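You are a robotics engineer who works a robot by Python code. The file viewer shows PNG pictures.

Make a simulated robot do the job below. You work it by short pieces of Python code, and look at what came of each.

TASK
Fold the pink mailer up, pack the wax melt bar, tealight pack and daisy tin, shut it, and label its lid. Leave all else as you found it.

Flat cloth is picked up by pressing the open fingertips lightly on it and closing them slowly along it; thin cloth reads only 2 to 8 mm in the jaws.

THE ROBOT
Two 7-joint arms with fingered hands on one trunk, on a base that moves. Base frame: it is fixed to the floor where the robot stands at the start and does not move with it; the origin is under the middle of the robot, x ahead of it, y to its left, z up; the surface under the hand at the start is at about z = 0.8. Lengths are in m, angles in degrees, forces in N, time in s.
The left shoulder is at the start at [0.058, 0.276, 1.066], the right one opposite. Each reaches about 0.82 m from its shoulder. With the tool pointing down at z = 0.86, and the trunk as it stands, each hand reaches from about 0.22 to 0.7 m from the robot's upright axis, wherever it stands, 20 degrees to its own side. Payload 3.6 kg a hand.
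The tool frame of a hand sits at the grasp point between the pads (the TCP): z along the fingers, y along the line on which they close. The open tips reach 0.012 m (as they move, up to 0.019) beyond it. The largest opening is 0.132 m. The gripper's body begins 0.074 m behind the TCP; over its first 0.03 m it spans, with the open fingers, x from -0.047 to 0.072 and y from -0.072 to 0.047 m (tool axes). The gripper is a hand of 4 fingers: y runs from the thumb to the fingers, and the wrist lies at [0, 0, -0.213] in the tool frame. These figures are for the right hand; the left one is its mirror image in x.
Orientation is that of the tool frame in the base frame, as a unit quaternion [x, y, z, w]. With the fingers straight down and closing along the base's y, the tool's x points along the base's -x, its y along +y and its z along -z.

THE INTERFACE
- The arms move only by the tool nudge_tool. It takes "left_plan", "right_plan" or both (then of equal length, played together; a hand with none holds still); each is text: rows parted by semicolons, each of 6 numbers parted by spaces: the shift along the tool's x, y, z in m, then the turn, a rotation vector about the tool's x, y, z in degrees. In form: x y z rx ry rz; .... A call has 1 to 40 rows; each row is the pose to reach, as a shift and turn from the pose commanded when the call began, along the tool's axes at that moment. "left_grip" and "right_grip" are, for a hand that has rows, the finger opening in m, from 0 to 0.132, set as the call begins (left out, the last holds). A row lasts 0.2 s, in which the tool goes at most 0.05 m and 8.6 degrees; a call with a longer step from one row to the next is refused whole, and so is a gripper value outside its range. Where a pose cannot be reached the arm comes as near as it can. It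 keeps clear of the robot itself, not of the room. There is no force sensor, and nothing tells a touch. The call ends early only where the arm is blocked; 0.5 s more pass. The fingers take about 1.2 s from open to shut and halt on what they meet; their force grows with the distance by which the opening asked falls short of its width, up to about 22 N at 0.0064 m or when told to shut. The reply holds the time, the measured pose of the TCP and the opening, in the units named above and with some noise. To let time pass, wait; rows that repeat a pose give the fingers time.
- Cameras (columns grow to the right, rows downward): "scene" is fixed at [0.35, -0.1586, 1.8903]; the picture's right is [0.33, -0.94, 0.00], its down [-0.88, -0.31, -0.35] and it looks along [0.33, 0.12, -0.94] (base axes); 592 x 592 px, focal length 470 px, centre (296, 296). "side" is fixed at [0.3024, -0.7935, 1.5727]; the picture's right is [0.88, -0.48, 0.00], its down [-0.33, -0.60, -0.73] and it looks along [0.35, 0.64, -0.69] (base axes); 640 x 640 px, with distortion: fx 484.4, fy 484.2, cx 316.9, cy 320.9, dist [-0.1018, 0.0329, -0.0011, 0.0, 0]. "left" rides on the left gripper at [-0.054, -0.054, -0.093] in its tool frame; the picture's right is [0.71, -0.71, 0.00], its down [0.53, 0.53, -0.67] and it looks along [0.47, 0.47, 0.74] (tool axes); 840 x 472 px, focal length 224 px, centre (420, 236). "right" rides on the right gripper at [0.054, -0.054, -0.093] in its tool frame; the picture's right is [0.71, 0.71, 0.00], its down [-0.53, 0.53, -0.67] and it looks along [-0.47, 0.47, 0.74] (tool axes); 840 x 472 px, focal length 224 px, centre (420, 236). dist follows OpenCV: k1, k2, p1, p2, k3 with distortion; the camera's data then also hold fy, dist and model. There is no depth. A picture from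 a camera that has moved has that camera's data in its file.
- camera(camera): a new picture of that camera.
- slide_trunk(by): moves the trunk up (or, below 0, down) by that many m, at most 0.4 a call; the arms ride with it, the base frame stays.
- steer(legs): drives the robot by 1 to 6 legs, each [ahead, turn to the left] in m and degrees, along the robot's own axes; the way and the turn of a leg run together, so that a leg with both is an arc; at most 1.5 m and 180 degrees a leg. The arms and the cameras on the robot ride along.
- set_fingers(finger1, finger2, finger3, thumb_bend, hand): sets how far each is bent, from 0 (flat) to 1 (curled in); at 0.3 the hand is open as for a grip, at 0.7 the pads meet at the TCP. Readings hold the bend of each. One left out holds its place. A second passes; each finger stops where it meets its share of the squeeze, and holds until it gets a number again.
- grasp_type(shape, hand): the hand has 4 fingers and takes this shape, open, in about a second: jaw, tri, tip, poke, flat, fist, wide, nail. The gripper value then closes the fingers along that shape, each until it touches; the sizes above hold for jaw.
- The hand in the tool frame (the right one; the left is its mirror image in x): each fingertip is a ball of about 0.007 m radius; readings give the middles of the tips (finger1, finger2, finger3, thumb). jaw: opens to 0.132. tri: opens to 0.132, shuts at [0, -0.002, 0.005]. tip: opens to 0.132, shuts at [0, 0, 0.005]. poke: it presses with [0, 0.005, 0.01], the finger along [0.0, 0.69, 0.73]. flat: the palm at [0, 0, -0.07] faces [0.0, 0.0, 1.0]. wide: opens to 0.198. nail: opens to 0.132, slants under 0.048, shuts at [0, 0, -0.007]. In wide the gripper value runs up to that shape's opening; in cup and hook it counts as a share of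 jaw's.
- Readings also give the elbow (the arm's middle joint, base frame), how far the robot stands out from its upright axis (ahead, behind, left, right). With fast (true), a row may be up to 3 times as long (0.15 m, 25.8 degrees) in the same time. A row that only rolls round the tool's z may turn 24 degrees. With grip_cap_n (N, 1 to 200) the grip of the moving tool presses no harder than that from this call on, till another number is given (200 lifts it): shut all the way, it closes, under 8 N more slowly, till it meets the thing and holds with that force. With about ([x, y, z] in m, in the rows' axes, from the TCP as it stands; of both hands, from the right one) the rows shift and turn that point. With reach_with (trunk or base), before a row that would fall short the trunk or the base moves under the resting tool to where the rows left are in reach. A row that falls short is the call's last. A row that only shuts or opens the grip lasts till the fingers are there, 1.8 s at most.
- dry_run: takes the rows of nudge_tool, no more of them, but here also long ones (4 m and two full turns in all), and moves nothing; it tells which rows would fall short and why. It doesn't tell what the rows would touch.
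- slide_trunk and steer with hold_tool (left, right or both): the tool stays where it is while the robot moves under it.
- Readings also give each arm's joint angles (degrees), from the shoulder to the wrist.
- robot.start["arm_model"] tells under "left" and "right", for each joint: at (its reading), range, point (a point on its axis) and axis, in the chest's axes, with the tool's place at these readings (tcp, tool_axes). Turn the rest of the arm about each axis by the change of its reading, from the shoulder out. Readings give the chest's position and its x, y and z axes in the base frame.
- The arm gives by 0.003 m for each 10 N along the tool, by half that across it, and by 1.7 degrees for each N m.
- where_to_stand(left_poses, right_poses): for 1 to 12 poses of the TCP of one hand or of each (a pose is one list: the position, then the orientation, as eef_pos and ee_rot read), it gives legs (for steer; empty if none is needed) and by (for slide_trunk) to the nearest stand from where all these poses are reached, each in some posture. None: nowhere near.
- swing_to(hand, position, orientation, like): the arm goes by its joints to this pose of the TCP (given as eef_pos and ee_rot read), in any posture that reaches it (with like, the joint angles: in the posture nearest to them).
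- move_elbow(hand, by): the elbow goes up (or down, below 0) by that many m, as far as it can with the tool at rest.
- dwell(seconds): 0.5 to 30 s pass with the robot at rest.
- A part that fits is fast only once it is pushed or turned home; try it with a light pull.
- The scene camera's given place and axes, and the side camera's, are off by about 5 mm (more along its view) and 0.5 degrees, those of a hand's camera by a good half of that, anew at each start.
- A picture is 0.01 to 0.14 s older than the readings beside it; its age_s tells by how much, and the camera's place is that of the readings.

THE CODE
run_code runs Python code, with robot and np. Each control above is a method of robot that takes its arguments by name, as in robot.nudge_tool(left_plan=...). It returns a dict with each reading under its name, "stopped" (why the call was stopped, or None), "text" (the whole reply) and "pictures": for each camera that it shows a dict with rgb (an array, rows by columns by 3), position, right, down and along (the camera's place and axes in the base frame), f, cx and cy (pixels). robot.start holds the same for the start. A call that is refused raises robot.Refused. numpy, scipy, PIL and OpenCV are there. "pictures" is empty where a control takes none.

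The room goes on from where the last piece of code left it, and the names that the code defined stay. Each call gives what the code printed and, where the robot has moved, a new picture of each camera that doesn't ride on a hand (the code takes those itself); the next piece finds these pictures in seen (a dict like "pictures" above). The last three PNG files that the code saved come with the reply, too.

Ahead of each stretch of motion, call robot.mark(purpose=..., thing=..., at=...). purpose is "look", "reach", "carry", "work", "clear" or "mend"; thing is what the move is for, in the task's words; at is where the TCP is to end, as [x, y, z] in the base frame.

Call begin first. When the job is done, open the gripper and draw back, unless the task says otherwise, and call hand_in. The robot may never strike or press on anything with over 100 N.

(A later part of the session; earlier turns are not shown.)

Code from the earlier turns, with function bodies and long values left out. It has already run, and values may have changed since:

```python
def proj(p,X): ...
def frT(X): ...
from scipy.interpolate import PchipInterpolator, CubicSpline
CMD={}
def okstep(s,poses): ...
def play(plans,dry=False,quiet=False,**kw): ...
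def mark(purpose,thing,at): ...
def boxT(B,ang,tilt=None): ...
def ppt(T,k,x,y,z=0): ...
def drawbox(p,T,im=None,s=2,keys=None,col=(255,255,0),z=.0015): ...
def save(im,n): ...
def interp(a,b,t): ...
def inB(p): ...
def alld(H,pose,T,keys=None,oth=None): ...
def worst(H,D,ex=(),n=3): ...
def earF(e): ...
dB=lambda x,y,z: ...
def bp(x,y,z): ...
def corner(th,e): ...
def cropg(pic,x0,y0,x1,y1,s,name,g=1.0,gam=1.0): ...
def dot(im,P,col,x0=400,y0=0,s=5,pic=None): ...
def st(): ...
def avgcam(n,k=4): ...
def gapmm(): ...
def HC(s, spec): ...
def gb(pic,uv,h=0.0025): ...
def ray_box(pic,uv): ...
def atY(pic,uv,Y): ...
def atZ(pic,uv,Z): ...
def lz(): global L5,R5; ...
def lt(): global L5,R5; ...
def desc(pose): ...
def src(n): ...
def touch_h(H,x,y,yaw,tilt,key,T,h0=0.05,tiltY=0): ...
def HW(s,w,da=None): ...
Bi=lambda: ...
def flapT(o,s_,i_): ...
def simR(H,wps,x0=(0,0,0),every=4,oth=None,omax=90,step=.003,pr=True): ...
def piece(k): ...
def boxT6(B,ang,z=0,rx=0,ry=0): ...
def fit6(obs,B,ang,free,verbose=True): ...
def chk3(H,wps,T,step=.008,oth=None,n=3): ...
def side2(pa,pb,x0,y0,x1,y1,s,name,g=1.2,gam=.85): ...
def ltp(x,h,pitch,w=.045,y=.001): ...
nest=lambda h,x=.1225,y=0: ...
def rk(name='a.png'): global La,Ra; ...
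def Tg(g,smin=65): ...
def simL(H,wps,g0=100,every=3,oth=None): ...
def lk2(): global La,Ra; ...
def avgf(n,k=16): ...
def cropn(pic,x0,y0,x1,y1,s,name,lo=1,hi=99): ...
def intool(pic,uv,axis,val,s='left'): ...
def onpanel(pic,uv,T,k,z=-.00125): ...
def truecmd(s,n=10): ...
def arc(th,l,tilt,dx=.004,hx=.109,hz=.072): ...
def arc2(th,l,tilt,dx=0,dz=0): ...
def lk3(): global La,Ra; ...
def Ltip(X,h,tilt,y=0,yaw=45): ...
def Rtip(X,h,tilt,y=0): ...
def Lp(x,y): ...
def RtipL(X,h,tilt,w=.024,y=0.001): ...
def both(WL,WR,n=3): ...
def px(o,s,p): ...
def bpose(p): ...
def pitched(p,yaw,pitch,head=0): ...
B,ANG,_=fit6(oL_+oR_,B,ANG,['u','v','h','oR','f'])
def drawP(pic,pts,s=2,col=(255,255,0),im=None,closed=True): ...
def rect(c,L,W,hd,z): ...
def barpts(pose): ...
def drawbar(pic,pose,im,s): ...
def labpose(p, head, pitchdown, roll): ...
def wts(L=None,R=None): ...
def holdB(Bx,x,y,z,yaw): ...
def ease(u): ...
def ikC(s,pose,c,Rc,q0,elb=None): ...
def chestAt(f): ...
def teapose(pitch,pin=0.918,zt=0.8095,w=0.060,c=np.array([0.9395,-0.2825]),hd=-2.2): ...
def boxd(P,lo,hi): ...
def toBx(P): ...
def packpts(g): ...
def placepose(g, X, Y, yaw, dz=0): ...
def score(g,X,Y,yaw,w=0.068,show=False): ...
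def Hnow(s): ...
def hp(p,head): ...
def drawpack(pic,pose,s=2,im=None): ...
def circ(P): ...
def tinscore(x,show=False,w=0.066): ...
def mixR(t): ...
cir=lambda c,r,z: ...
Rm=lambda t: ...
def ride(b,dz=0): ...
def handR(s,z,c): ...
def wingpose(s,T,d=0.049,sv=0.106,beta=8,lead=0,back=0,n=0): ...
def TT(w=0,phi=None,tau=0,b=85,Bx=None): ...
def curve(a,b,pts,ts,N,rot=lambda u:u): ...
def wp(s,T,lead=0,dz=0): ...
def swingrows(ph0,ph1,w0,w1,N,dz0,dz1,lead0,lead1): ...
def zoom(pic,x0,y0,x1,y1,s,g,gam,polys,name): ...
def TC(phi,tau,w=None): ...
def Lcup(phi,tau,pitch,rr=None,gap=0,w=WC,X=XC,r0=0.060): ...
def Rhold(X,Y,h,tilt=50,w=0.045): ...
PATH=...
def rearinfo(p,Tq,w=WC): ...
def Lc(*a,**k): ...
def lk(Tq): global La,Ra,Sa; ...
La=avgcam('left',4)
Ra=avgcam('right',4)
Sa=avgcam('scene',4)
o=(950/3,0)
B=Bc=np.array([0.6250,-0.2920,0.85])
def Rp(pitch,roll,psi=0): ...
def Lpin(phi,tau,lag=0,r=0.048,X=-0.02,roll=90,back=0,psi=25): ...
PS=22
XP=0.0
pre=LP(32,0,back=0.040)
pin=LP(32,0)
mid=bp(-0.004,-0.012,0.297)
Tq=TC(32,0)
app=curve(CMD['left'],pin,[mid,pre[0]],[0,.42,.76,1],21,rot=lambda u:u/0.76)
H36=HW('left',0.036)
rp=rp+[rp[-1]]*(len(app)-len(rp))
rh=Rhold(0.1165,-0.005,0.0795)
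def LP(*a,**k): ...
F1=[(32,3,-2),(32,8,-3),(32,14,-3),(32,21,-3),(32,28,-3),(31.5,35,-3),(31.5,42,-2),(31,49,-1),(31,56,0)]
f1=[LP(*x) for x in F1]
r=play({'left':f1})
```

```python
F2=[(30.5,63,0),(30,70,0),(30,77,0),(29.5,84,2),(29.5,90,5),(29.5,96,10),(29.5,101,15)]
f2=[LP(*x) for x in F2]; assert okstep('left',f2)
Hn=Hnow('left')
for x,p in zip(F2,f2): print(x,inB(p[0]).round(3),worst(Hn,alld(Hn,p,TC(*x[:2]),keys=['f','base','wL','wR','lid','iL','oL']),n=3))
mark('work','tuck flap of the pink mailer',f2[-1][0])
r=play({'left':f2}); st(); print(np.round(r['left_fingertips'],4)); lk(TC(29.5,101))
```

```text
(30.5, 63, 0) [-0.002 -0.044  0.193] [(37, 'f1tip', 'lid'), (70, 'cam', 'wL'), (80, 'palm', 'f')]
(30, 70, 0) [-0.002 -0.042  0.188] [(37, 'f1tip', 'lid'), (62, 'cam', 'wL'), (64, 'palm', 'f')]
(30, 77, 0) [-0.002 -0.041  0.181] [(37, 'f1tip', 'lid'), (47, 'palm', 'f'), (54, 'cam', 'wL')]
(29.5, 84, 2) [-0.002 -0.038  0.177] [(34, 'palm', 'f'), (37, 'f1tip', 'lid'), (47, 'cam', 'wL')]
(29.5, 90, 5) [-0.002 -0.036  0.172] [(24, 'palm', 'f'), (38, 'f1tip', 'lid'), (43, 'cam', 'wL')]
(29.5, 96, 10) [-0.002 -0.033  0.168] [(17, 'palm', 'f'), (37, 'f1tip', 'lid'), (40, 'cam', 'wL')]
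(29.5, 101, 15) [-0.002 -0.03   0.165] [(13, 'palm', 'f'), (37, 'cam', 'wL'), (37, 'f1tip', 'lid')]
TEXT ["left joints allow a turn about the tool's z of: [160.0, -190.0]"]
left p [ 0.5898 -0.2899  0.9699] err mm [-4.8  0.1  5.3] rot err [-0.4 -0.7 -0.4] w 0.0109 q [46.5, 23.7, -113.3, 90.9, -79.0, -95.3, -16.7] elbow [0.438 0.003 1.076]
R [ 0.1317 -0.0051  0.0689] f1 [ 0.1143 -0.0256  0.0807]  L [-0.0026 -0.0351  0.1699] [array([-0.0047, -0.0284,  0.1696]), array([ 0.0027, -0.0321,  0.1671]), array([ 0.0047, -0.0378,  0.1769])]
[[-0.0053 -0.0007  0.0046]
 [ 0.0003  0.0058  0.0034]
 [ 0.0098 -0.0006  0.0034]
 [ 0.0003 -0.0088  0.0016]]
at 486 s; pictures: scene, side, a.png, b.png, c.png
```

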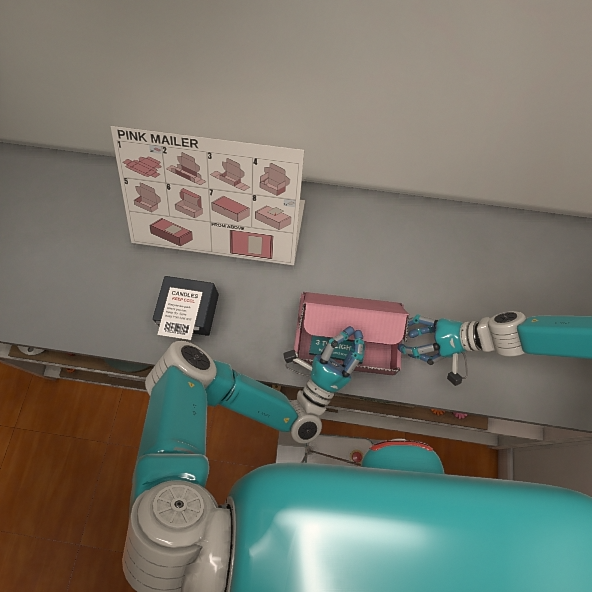

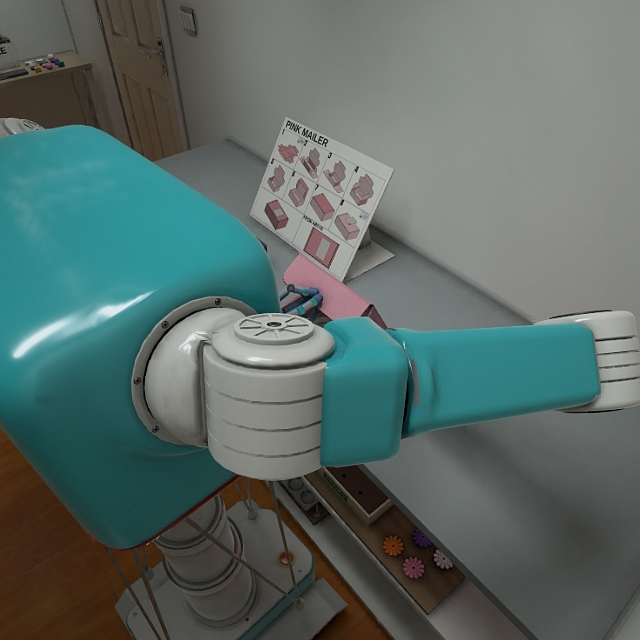

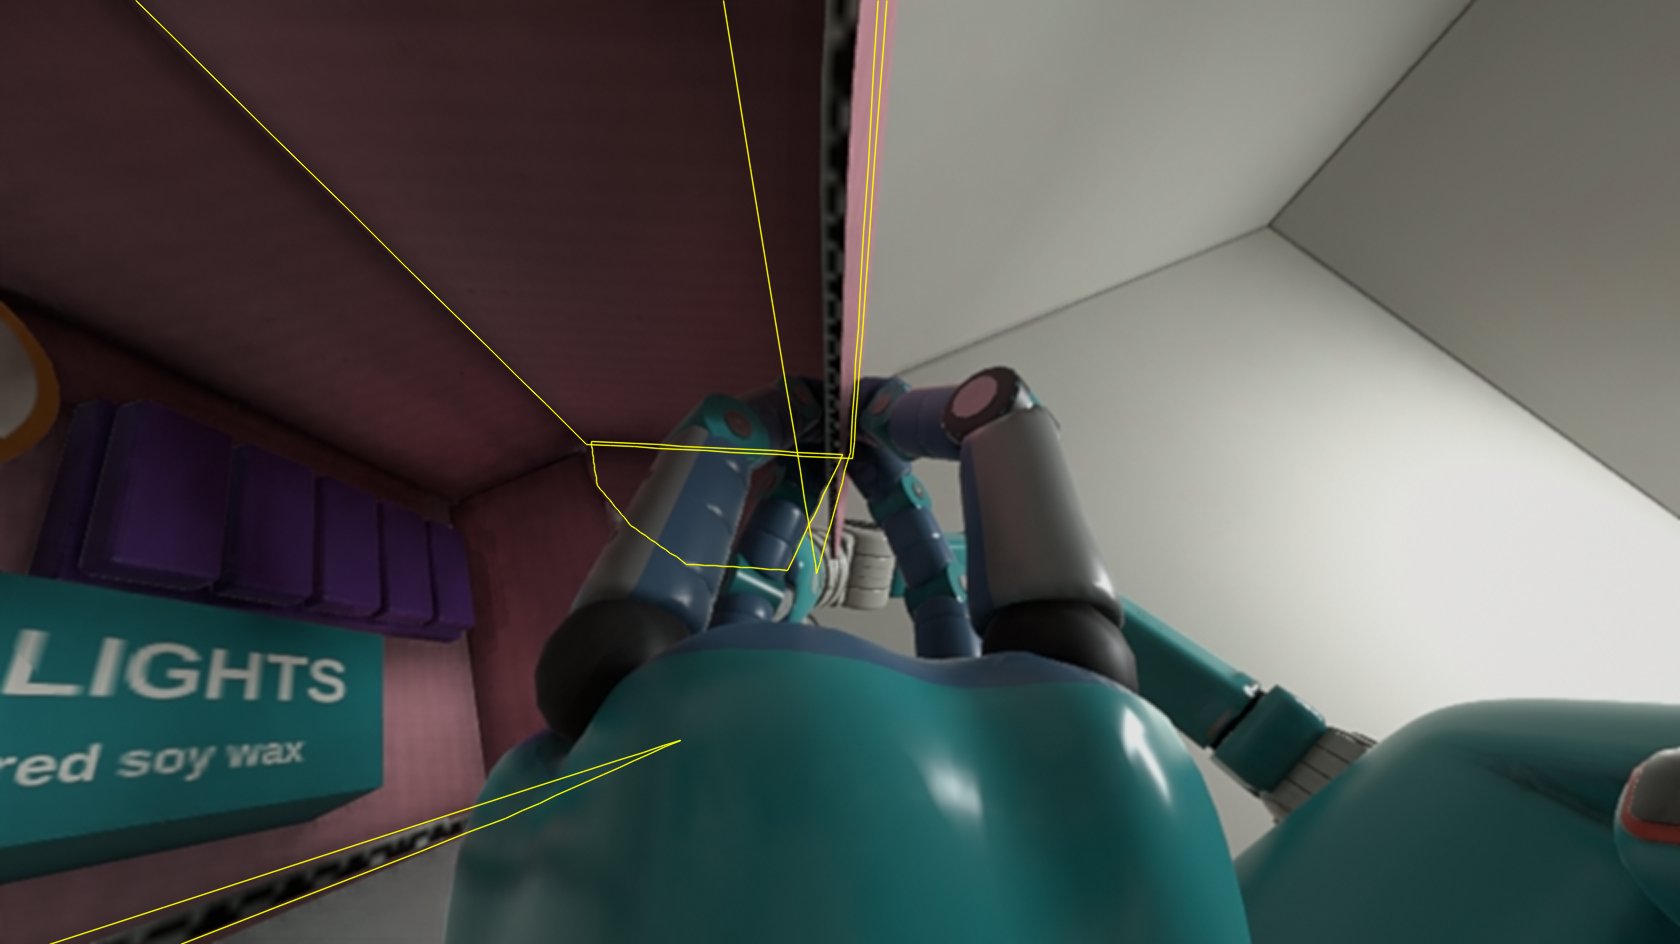

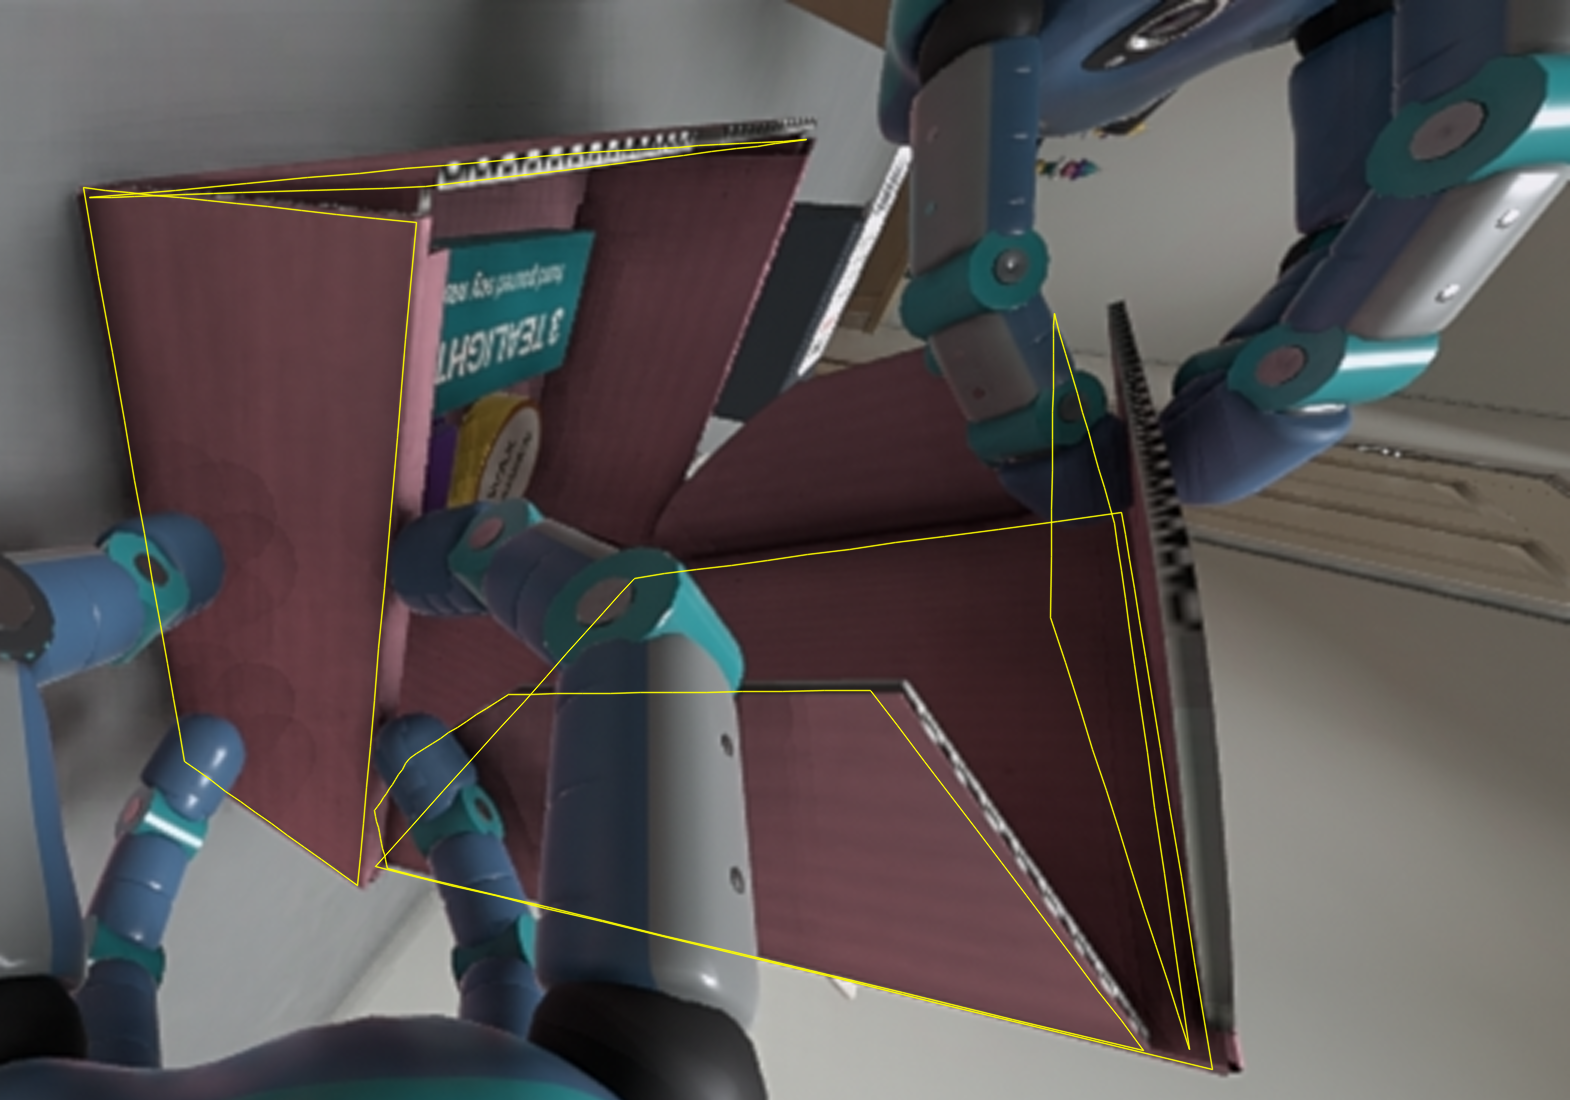

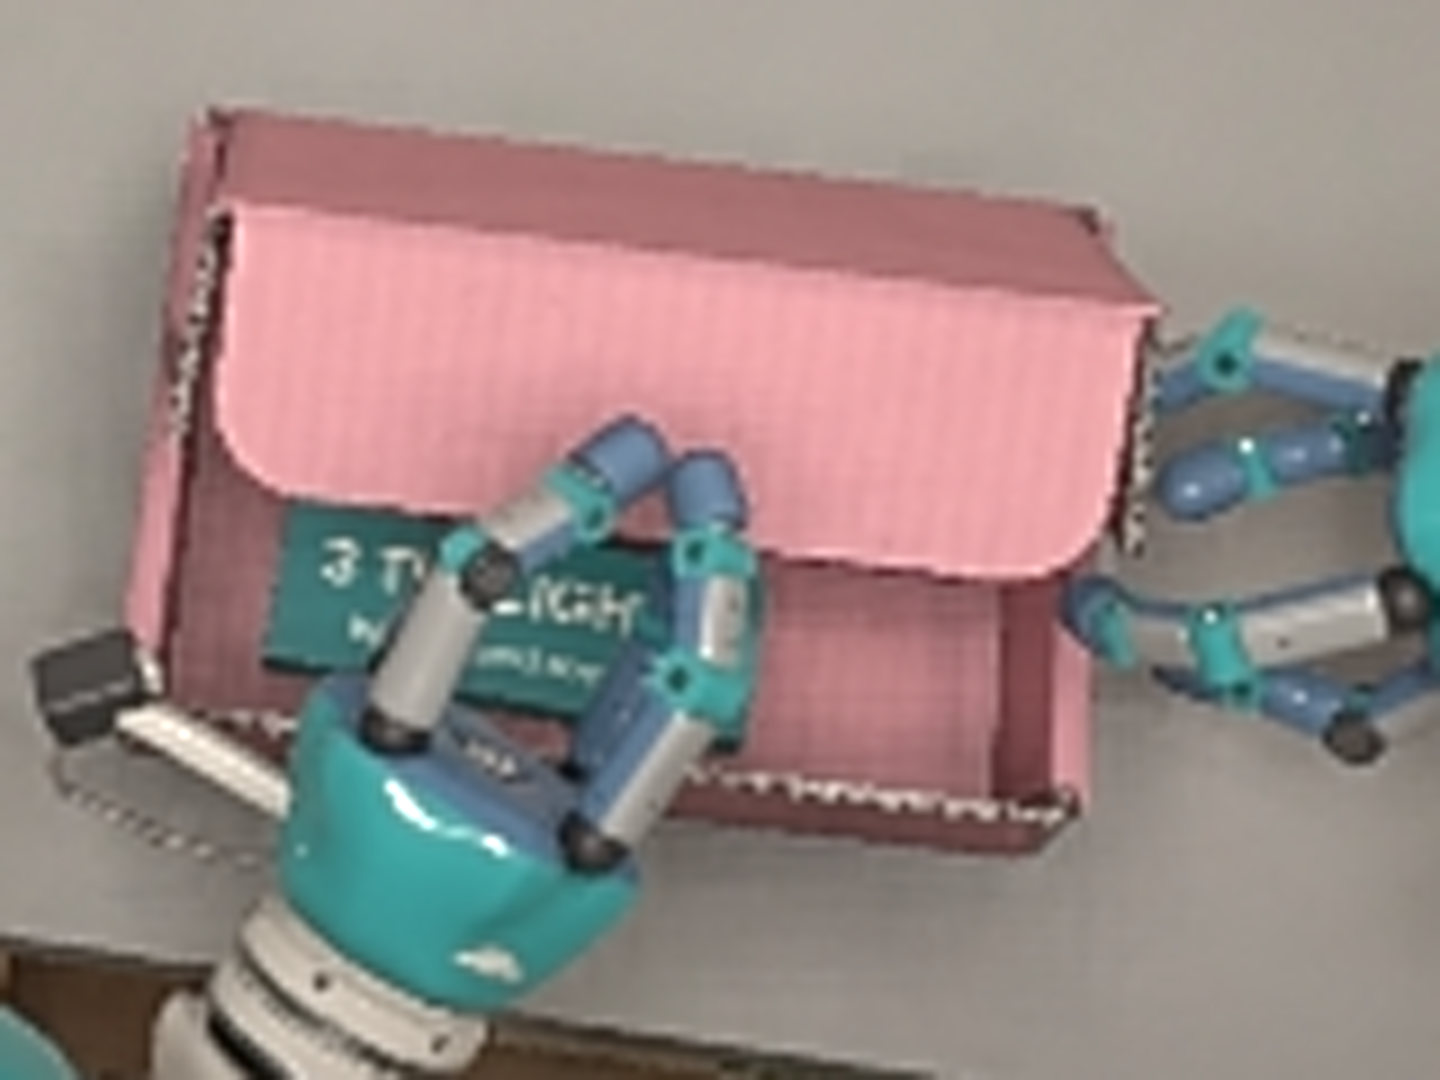

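```python
print(PATH); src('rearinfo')
def Lf(X,Y,h,pitch,psi=0,w=0.08,roll=90):
    # pose with the middle of the front fingertip pair at box (X,Y,h)
    R=Rp(pitch,roll,psi); f=dB(0,-np.cos(np.radians(pitch)),-np.sin(np.radians(pitch))); r=w/2+.007
    return (bp(X,Y,h)-f*r/np.sqrt(2)-R[:,2]*.005,R)
def frontpair(p,w=0.08):
    z=p[1][:,2]; x=dB(1,0,0); f=np.cross(x,z); f/=np.linalg.norm(f); f=-f if f@dB(0,-1,-1)<0 else f
    return inB(p[0]+.005*z+f*(w/2+.007)/np.sqrt(2))
print('front now',frontpair(CMD['left']))
def spl(a,W,ts,N):
    # W: list of (X,Y,h,pitch,psi) for front pair, first row = start
    f=PchipInterpolator(ts,np.array(W,float)); return [Lf(*f(ease(i/N))) for i in range(1,N+1)]
f0=frontpair(CMD['left'])
W=[(*f0,115.5,22),(-0.004,-0.040,0.150,107,21),(-0.004,-0.076,0.172,85,16),(-0.002,-0.084,0.205,60,10),(0.0,-0.074,0.232,42,4),(0.004,-0.058,0.234,32,0)]
ts=[0,.16,.42,.66,.87,1]
tr=spl(CMD['left'],W,ts,17); print(okstep('left',tr))
H8=HW('left',0.08)
for p in tr:
    print(inB(p[0]).round(3),frontpair(p).round(3),[worst(H8,alld(H8,p,TC(30.5,t),keys=['f','tuck','lid','wL','wR']),n=1)[0] for t in(42,55,68)])
r=play({'left':tr},dry=True)
```

```text
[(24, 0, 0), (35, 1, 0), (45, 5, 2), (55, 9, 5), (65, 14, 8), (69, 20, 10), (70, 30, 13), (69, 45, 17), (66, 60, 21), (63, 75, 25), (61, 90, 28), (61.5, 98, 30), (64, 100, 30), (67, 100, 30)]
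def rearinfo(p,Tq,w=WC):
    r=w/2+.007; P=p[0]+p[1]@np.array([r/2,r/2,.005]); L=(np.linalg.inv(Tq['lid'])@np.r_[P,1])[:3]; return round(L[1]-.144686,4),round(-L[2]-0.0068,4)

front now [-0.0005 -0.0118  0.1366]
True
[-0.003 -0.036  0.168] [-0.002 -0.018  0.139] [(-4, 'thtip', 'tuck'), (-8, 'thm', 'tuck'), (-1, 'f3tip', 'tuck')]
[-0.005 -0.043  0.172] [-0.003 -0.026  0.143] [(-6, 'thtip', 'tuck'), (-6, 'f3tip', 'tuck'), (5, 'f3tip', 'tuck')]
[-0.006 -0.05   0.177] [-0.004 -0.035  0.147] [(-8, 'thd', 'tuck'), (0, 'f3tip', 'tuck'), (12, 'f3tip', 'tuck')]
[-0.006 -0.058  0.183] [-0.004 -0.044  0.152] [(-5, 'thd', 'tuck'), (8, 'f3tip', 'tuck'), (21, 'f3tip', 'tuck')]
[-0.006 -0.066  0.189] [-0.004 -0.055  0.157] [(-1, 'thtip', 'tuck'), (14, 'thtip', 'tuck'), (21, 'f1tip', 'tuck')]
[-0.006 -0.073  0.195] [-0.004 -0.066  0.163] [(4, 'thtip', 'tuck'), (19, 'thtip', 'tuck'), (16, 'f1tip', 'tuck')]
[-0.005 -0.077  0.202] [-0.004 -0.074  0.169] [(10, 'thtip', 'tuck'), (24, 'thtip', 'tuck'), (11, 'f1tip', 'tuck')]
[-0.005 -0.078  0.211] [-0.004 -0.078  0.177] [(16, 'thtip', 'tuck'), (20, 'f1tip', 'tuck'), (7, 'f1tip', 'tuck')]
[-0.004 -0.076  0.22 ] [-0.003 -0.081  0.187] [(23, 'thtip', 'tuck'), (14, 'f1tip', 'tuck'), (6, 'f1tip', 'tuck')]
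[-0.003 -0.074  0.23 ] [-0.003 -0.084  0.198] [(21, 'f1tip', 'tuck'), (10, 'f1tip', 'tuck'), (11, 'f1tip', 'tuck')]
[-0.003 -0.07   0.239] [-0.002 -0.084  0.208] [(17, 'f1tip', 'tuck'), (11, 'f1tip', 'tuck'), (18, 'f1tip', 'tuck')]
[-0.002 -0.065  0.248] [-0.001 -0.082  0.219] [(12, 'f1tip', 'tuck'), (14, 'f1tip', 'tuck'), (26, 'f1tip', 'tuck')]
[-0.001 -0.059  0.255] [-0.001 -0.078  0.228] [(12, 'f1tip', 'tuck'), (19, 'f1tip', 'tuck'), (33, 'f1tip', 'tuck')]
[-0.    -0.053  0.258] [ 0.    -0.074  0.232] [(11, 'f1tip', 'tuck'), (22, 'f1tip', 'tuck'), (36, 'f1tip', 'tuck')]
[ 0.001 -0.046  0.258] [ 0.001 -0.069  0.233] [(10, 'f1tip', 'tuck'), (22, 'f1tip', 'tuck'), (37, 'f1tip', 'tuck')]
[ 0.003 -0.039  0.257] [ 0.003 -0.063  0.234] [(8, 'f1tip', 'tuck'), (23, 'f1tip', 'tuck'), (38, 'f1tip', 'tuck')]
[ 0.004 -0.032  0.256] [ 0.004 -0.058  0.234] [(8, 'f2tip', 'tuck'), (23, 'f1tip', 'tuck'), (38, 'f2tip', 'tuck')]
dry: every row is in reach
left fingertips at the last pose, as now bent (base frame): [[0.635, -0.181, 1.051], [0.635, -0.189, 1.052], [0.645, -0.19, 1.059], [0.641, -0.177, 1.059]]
at 486 s; pictures: scene, side
```

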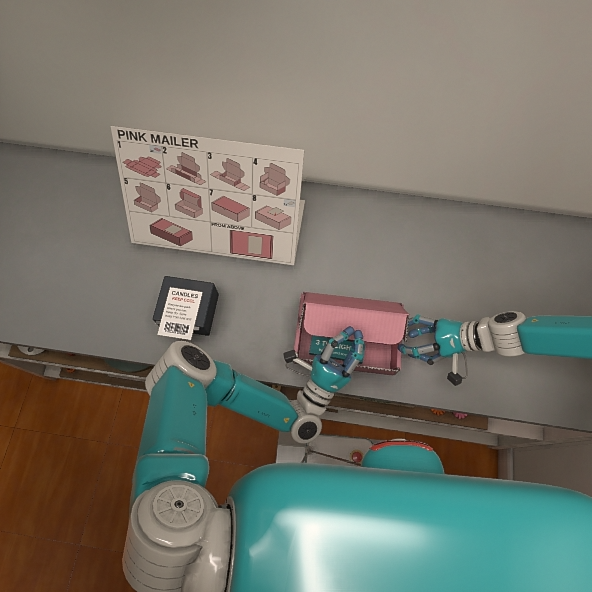

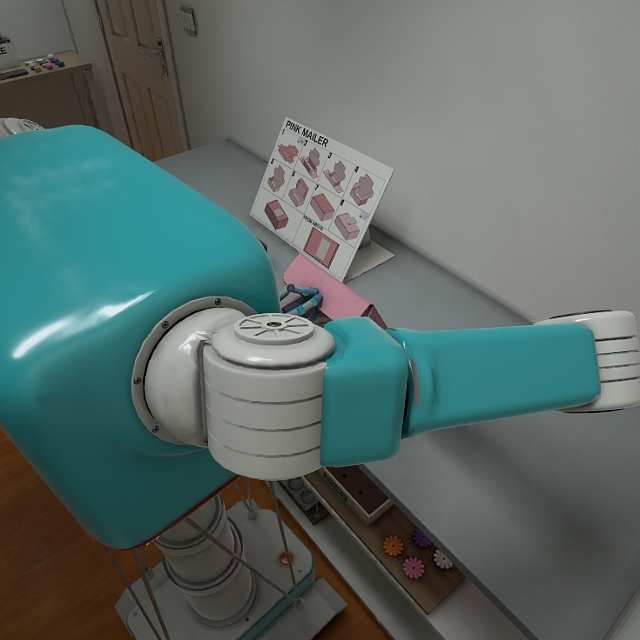

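```python
W=[(*f0,115.5,22),(-0.002,-0.017,0.144,113,22),(-0.004,-0.042,0.156,104,20),(-0.004,-0.077,0.175,84,16),(-0.002,-0.085,0.205,60,10),(0.0,-0.074,0.230,42,4),(0.004,-0.057,0.230,32,0)]
ts=[0,.14,.28,.5,.7,.88,1]
tr=spl(CMD['left'],W,ts,20); assert okstep('left',tr)
mark('reach','lid and tuck flap of the pink mailer',tr[-1][0])
r=play({'left':tr},left_grip=0.08); st(); lk(TC(30.5,52))
```

```text
TEXT ["left joints allow a turn about the tool's z of: [180.0, -220.0]"]
left p [ 0.592  -0.2981  1.0539] err mm [-1.6 -1.6  2. ] rot err [-0.1  0.2 -0.2] w 0.0803 q [57.8, 21.4, -60.2, 124.1, 33.9, -113.1, -48.9] elbow [ 0.494 -0.026  1.14 ]
R [ 0.1317 -0.005   0.0685] f1 [ 0.1144 -0.0256  0.0803]  L [ 0.0056 -0.0331  0.2539] [array([-0.0268, -0.0577,  0.2324]), array([ 0.0388, -0.0585,  0.2326]), array([ 0.0385, -0.0016,  0.2676])]
at 490 s; pictures: scene, side, a.png, b.png, c.png
```

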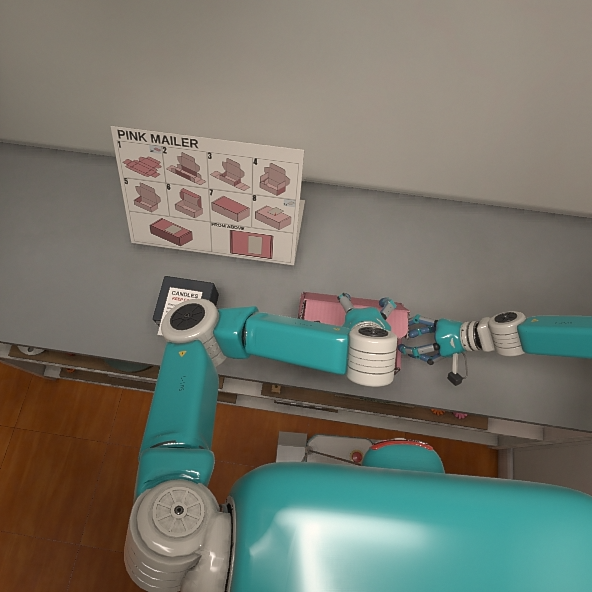

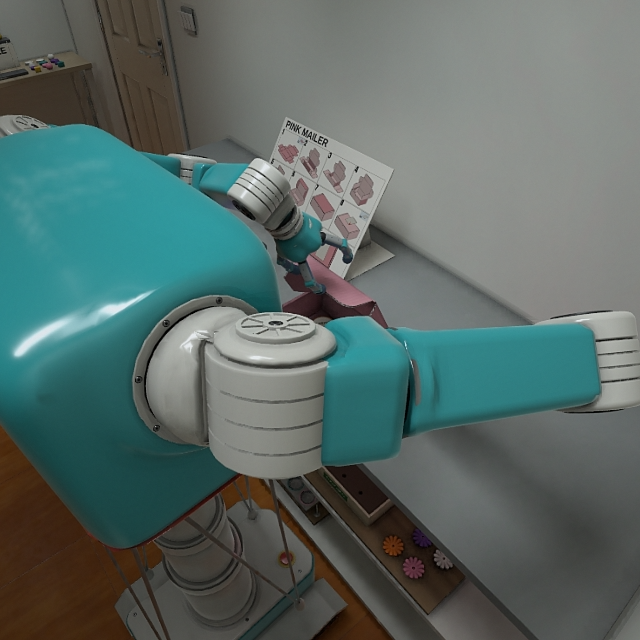

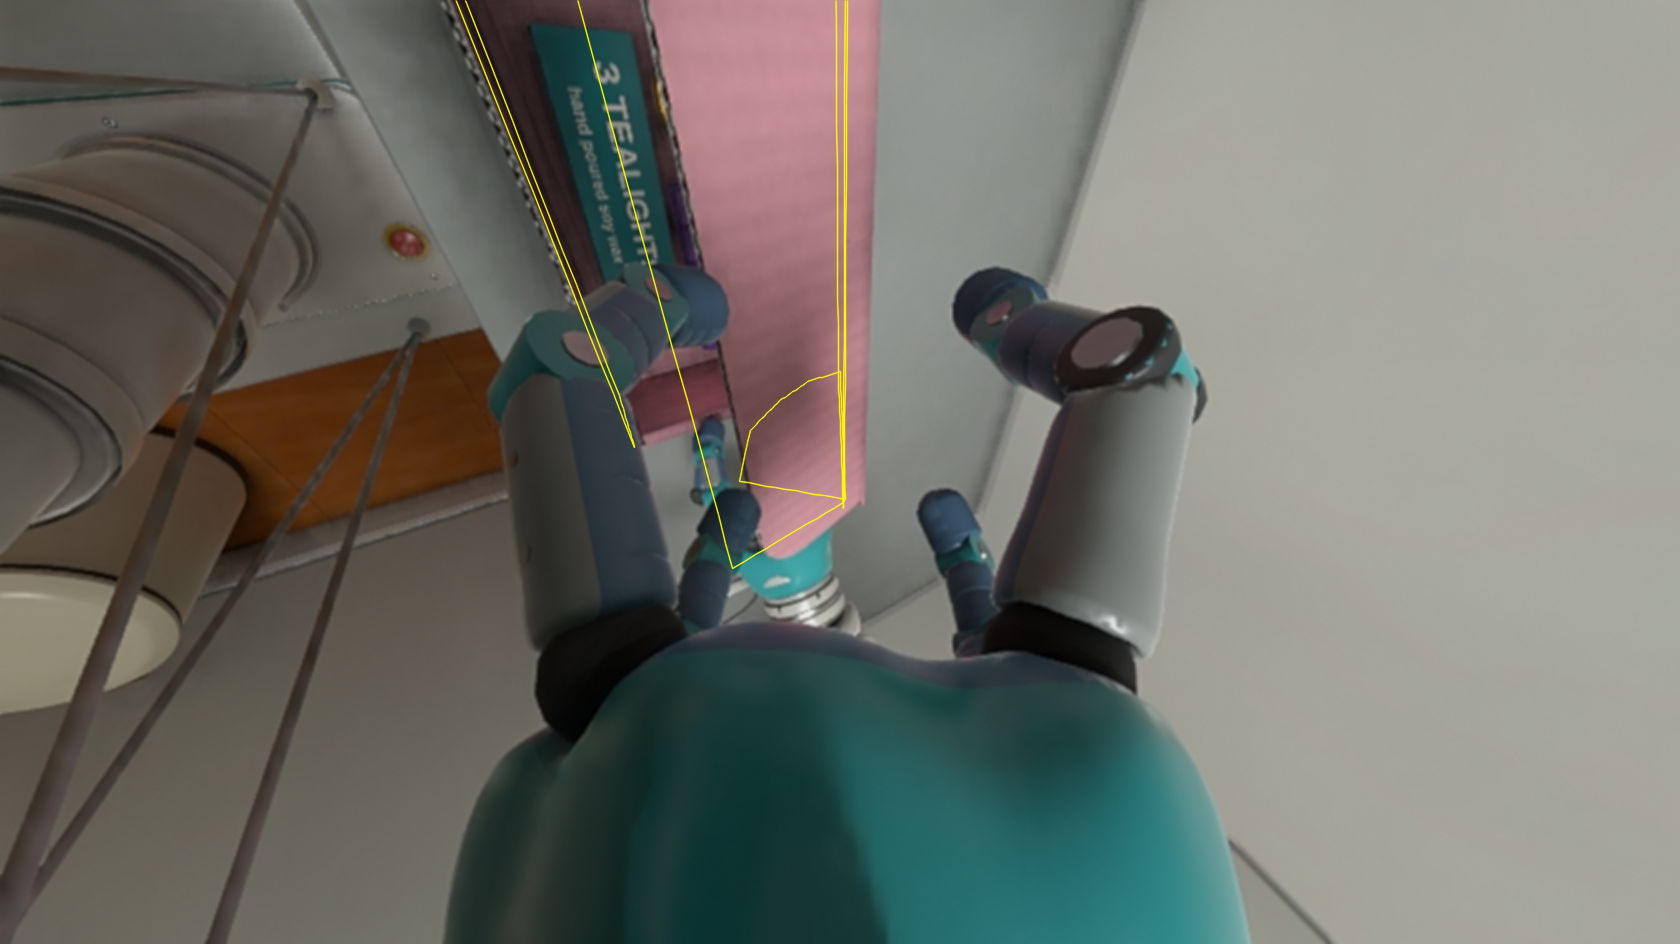

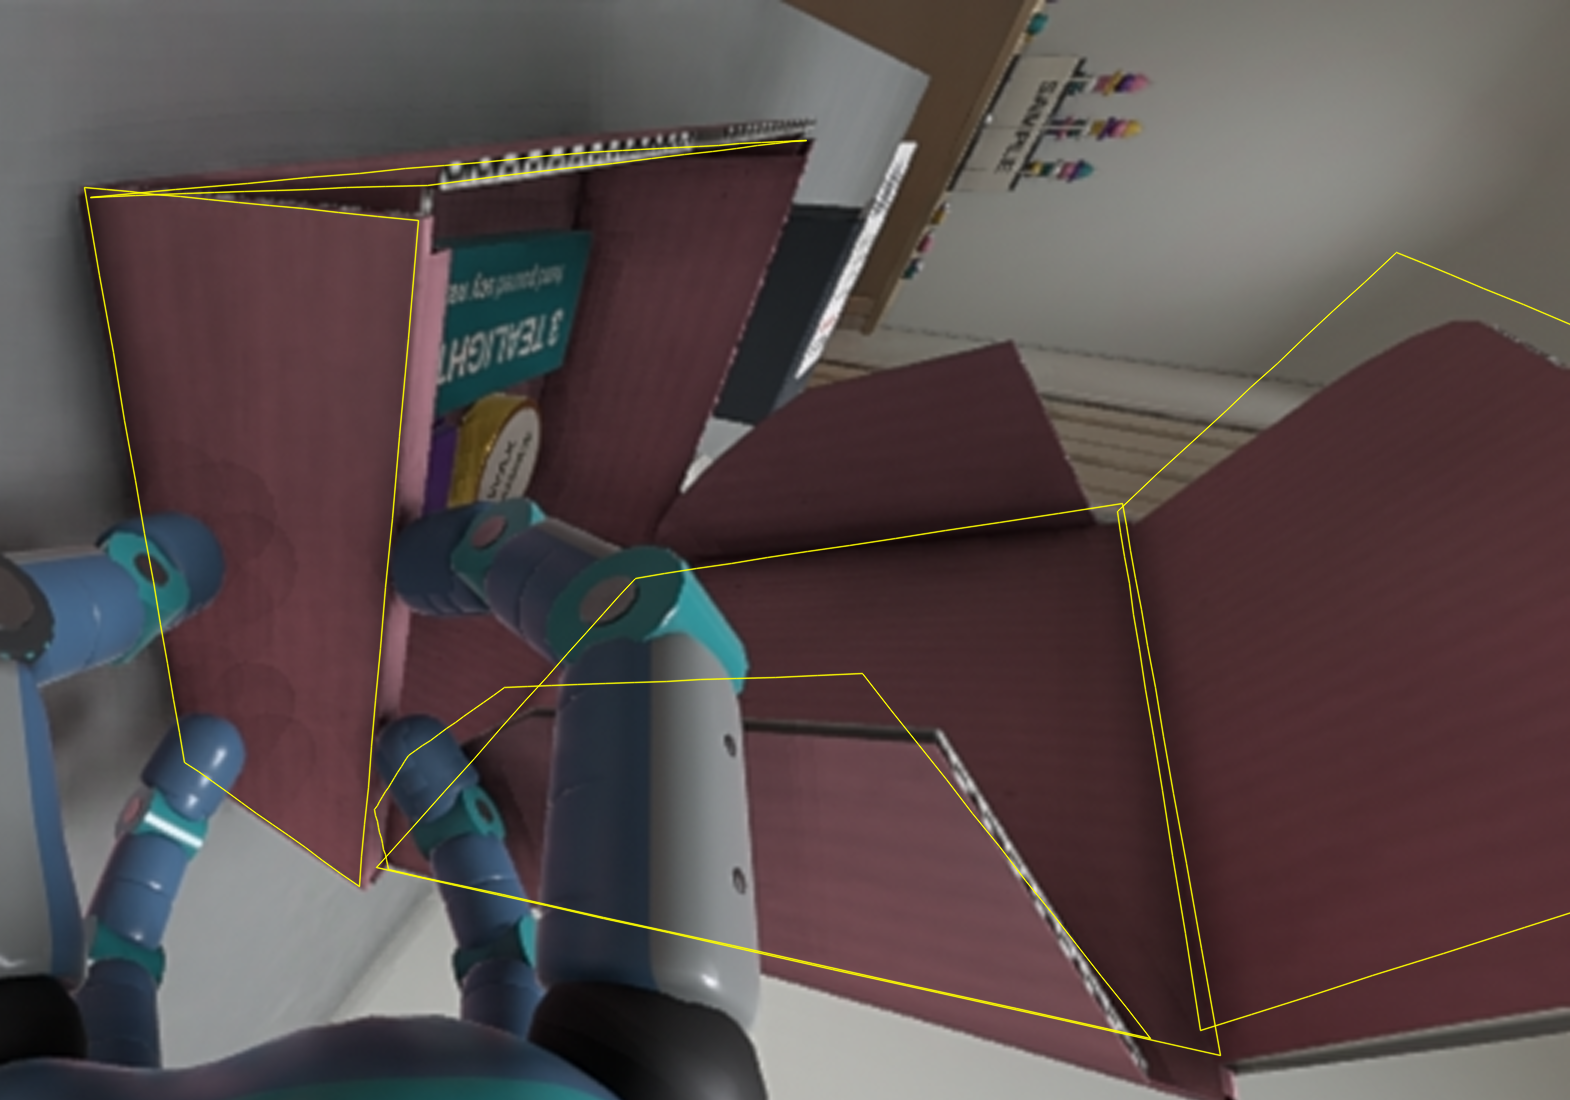

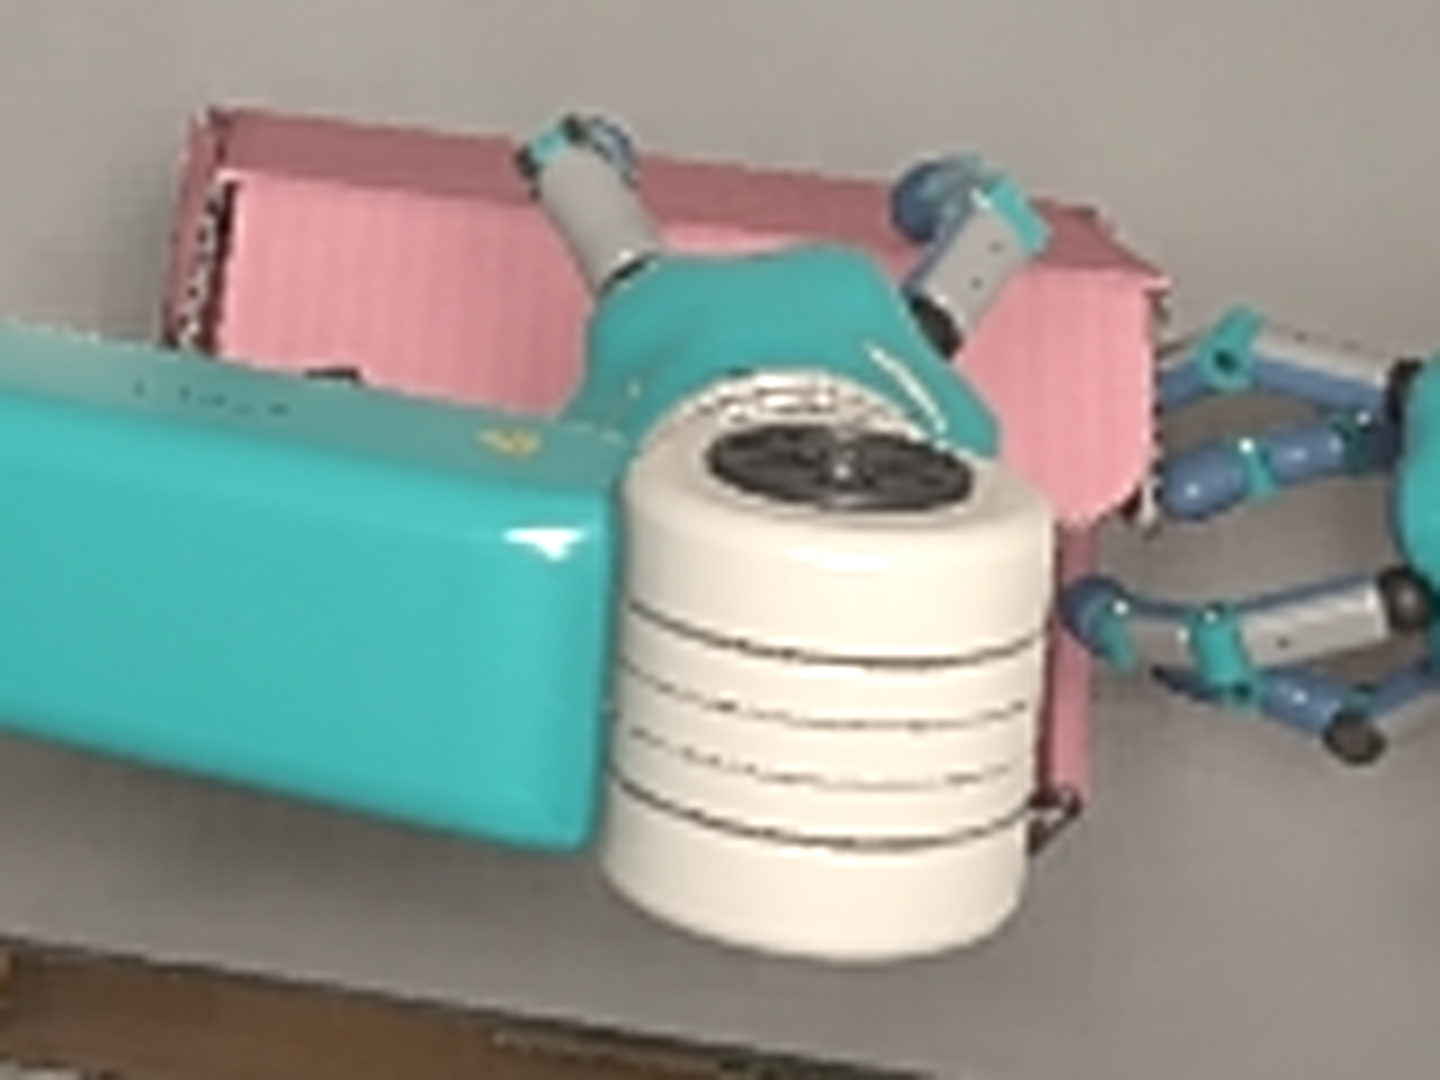

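```python
obs=[(La,'lid',(0.104055,0.2898675),(864/2-.5,503/2-.5)),(La,'f',(0.1124785,-0.144686),(640/2-.5,445/2-.5)),
(Ra,'wR',(0.166488,0.260633),px(o,3,(940,733))),(Ra,'wL',(-0.166488,0.260633),px(o,3,(1013,342))),(Ra,'lid',(0.104055,0.2898675),px(o,3,(1228,1088))),
(Ra,'oR',(0.186308,0.0739286),px(o,3,(365,886))),(Ra,'base',(0.114956,-0.0739286),px(o,3,(84,190))),(Ra,'f',(-0.1124785,-0.144686),px(o,3,(815,125))),
(Sa,'f',(0.1124785,-0.144686),px((280,280),9,(1076,806))),(Sa,'lid',(0.104055,0.2898675),px((280,280),9,(1166,282))),(Sa,'lid',(-0.104055,0.2898675),px((280,280),9,(225,175))),(Sa,'b',(-0.1124785,0.144686),px((280,280),9,(210,112)))]
a0={**ANG,'b':85,'lid':31,'wL':84,'wR':82,'tuck':50}
Bn,An,en=fit6(obs,Bc,a0,['u','v','h','lid','wR'])
# tuck angle from its front edge in the left picture
def edgefit(pic,k,y,uvs,Bx,A,key,rng):
    best=[]
    for t in rng:
        T=boxT(Bx,{**A,key:t}); P=proj(pic,np.array([frT(ppt(T,k,x,y)) for x in (-.05,.08)])); d=P[1]-P[0]; n=np.array([-d[1],d[0]])/np.linalg.norm(d)
        best.append((np.abs((np.array(uvs)-P[0])@n).mean().round(2),t))
    return sorted(best)[:3]
print(edgefit(La,'tuck',0.35676,[(645/2,0),(700/2,270/2),(745/2,460/2)],Bn,An,'tuck',range(20,80)))
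Tn=boxT(Bn,{**An,'tuck':48})
save(drawbox(La,Tn,keys=['lid','tuck','wL','wR','f']),'a.png'); save(drawbox(Ra,Tn,s=3,keys=['lid','tuck','wR','wL','f','oR'])[0:1200,950:2520],'b.png')
```

```text
{'u': 624.4, 'v': -290.6, 'h': 2.0, 'lid': 32.2, 'wR': 83.0} res [ 0.1  0.9 -2.7  1.9 -3.1 -0.2 -2.6 -1.6 -1.9  2.1 -1.3 -0.2 -1.3  1.2 -1.4 -1.2 -2.9  1.9 -0.6 -1.  -1.1 -0.4 -0.8 -3.5]
[(np.float64(0.83), 45), (np.float64(1.35), 44), (np.float64(1.41), 46)]
at 490 s; pictures: a.png, b.png
```

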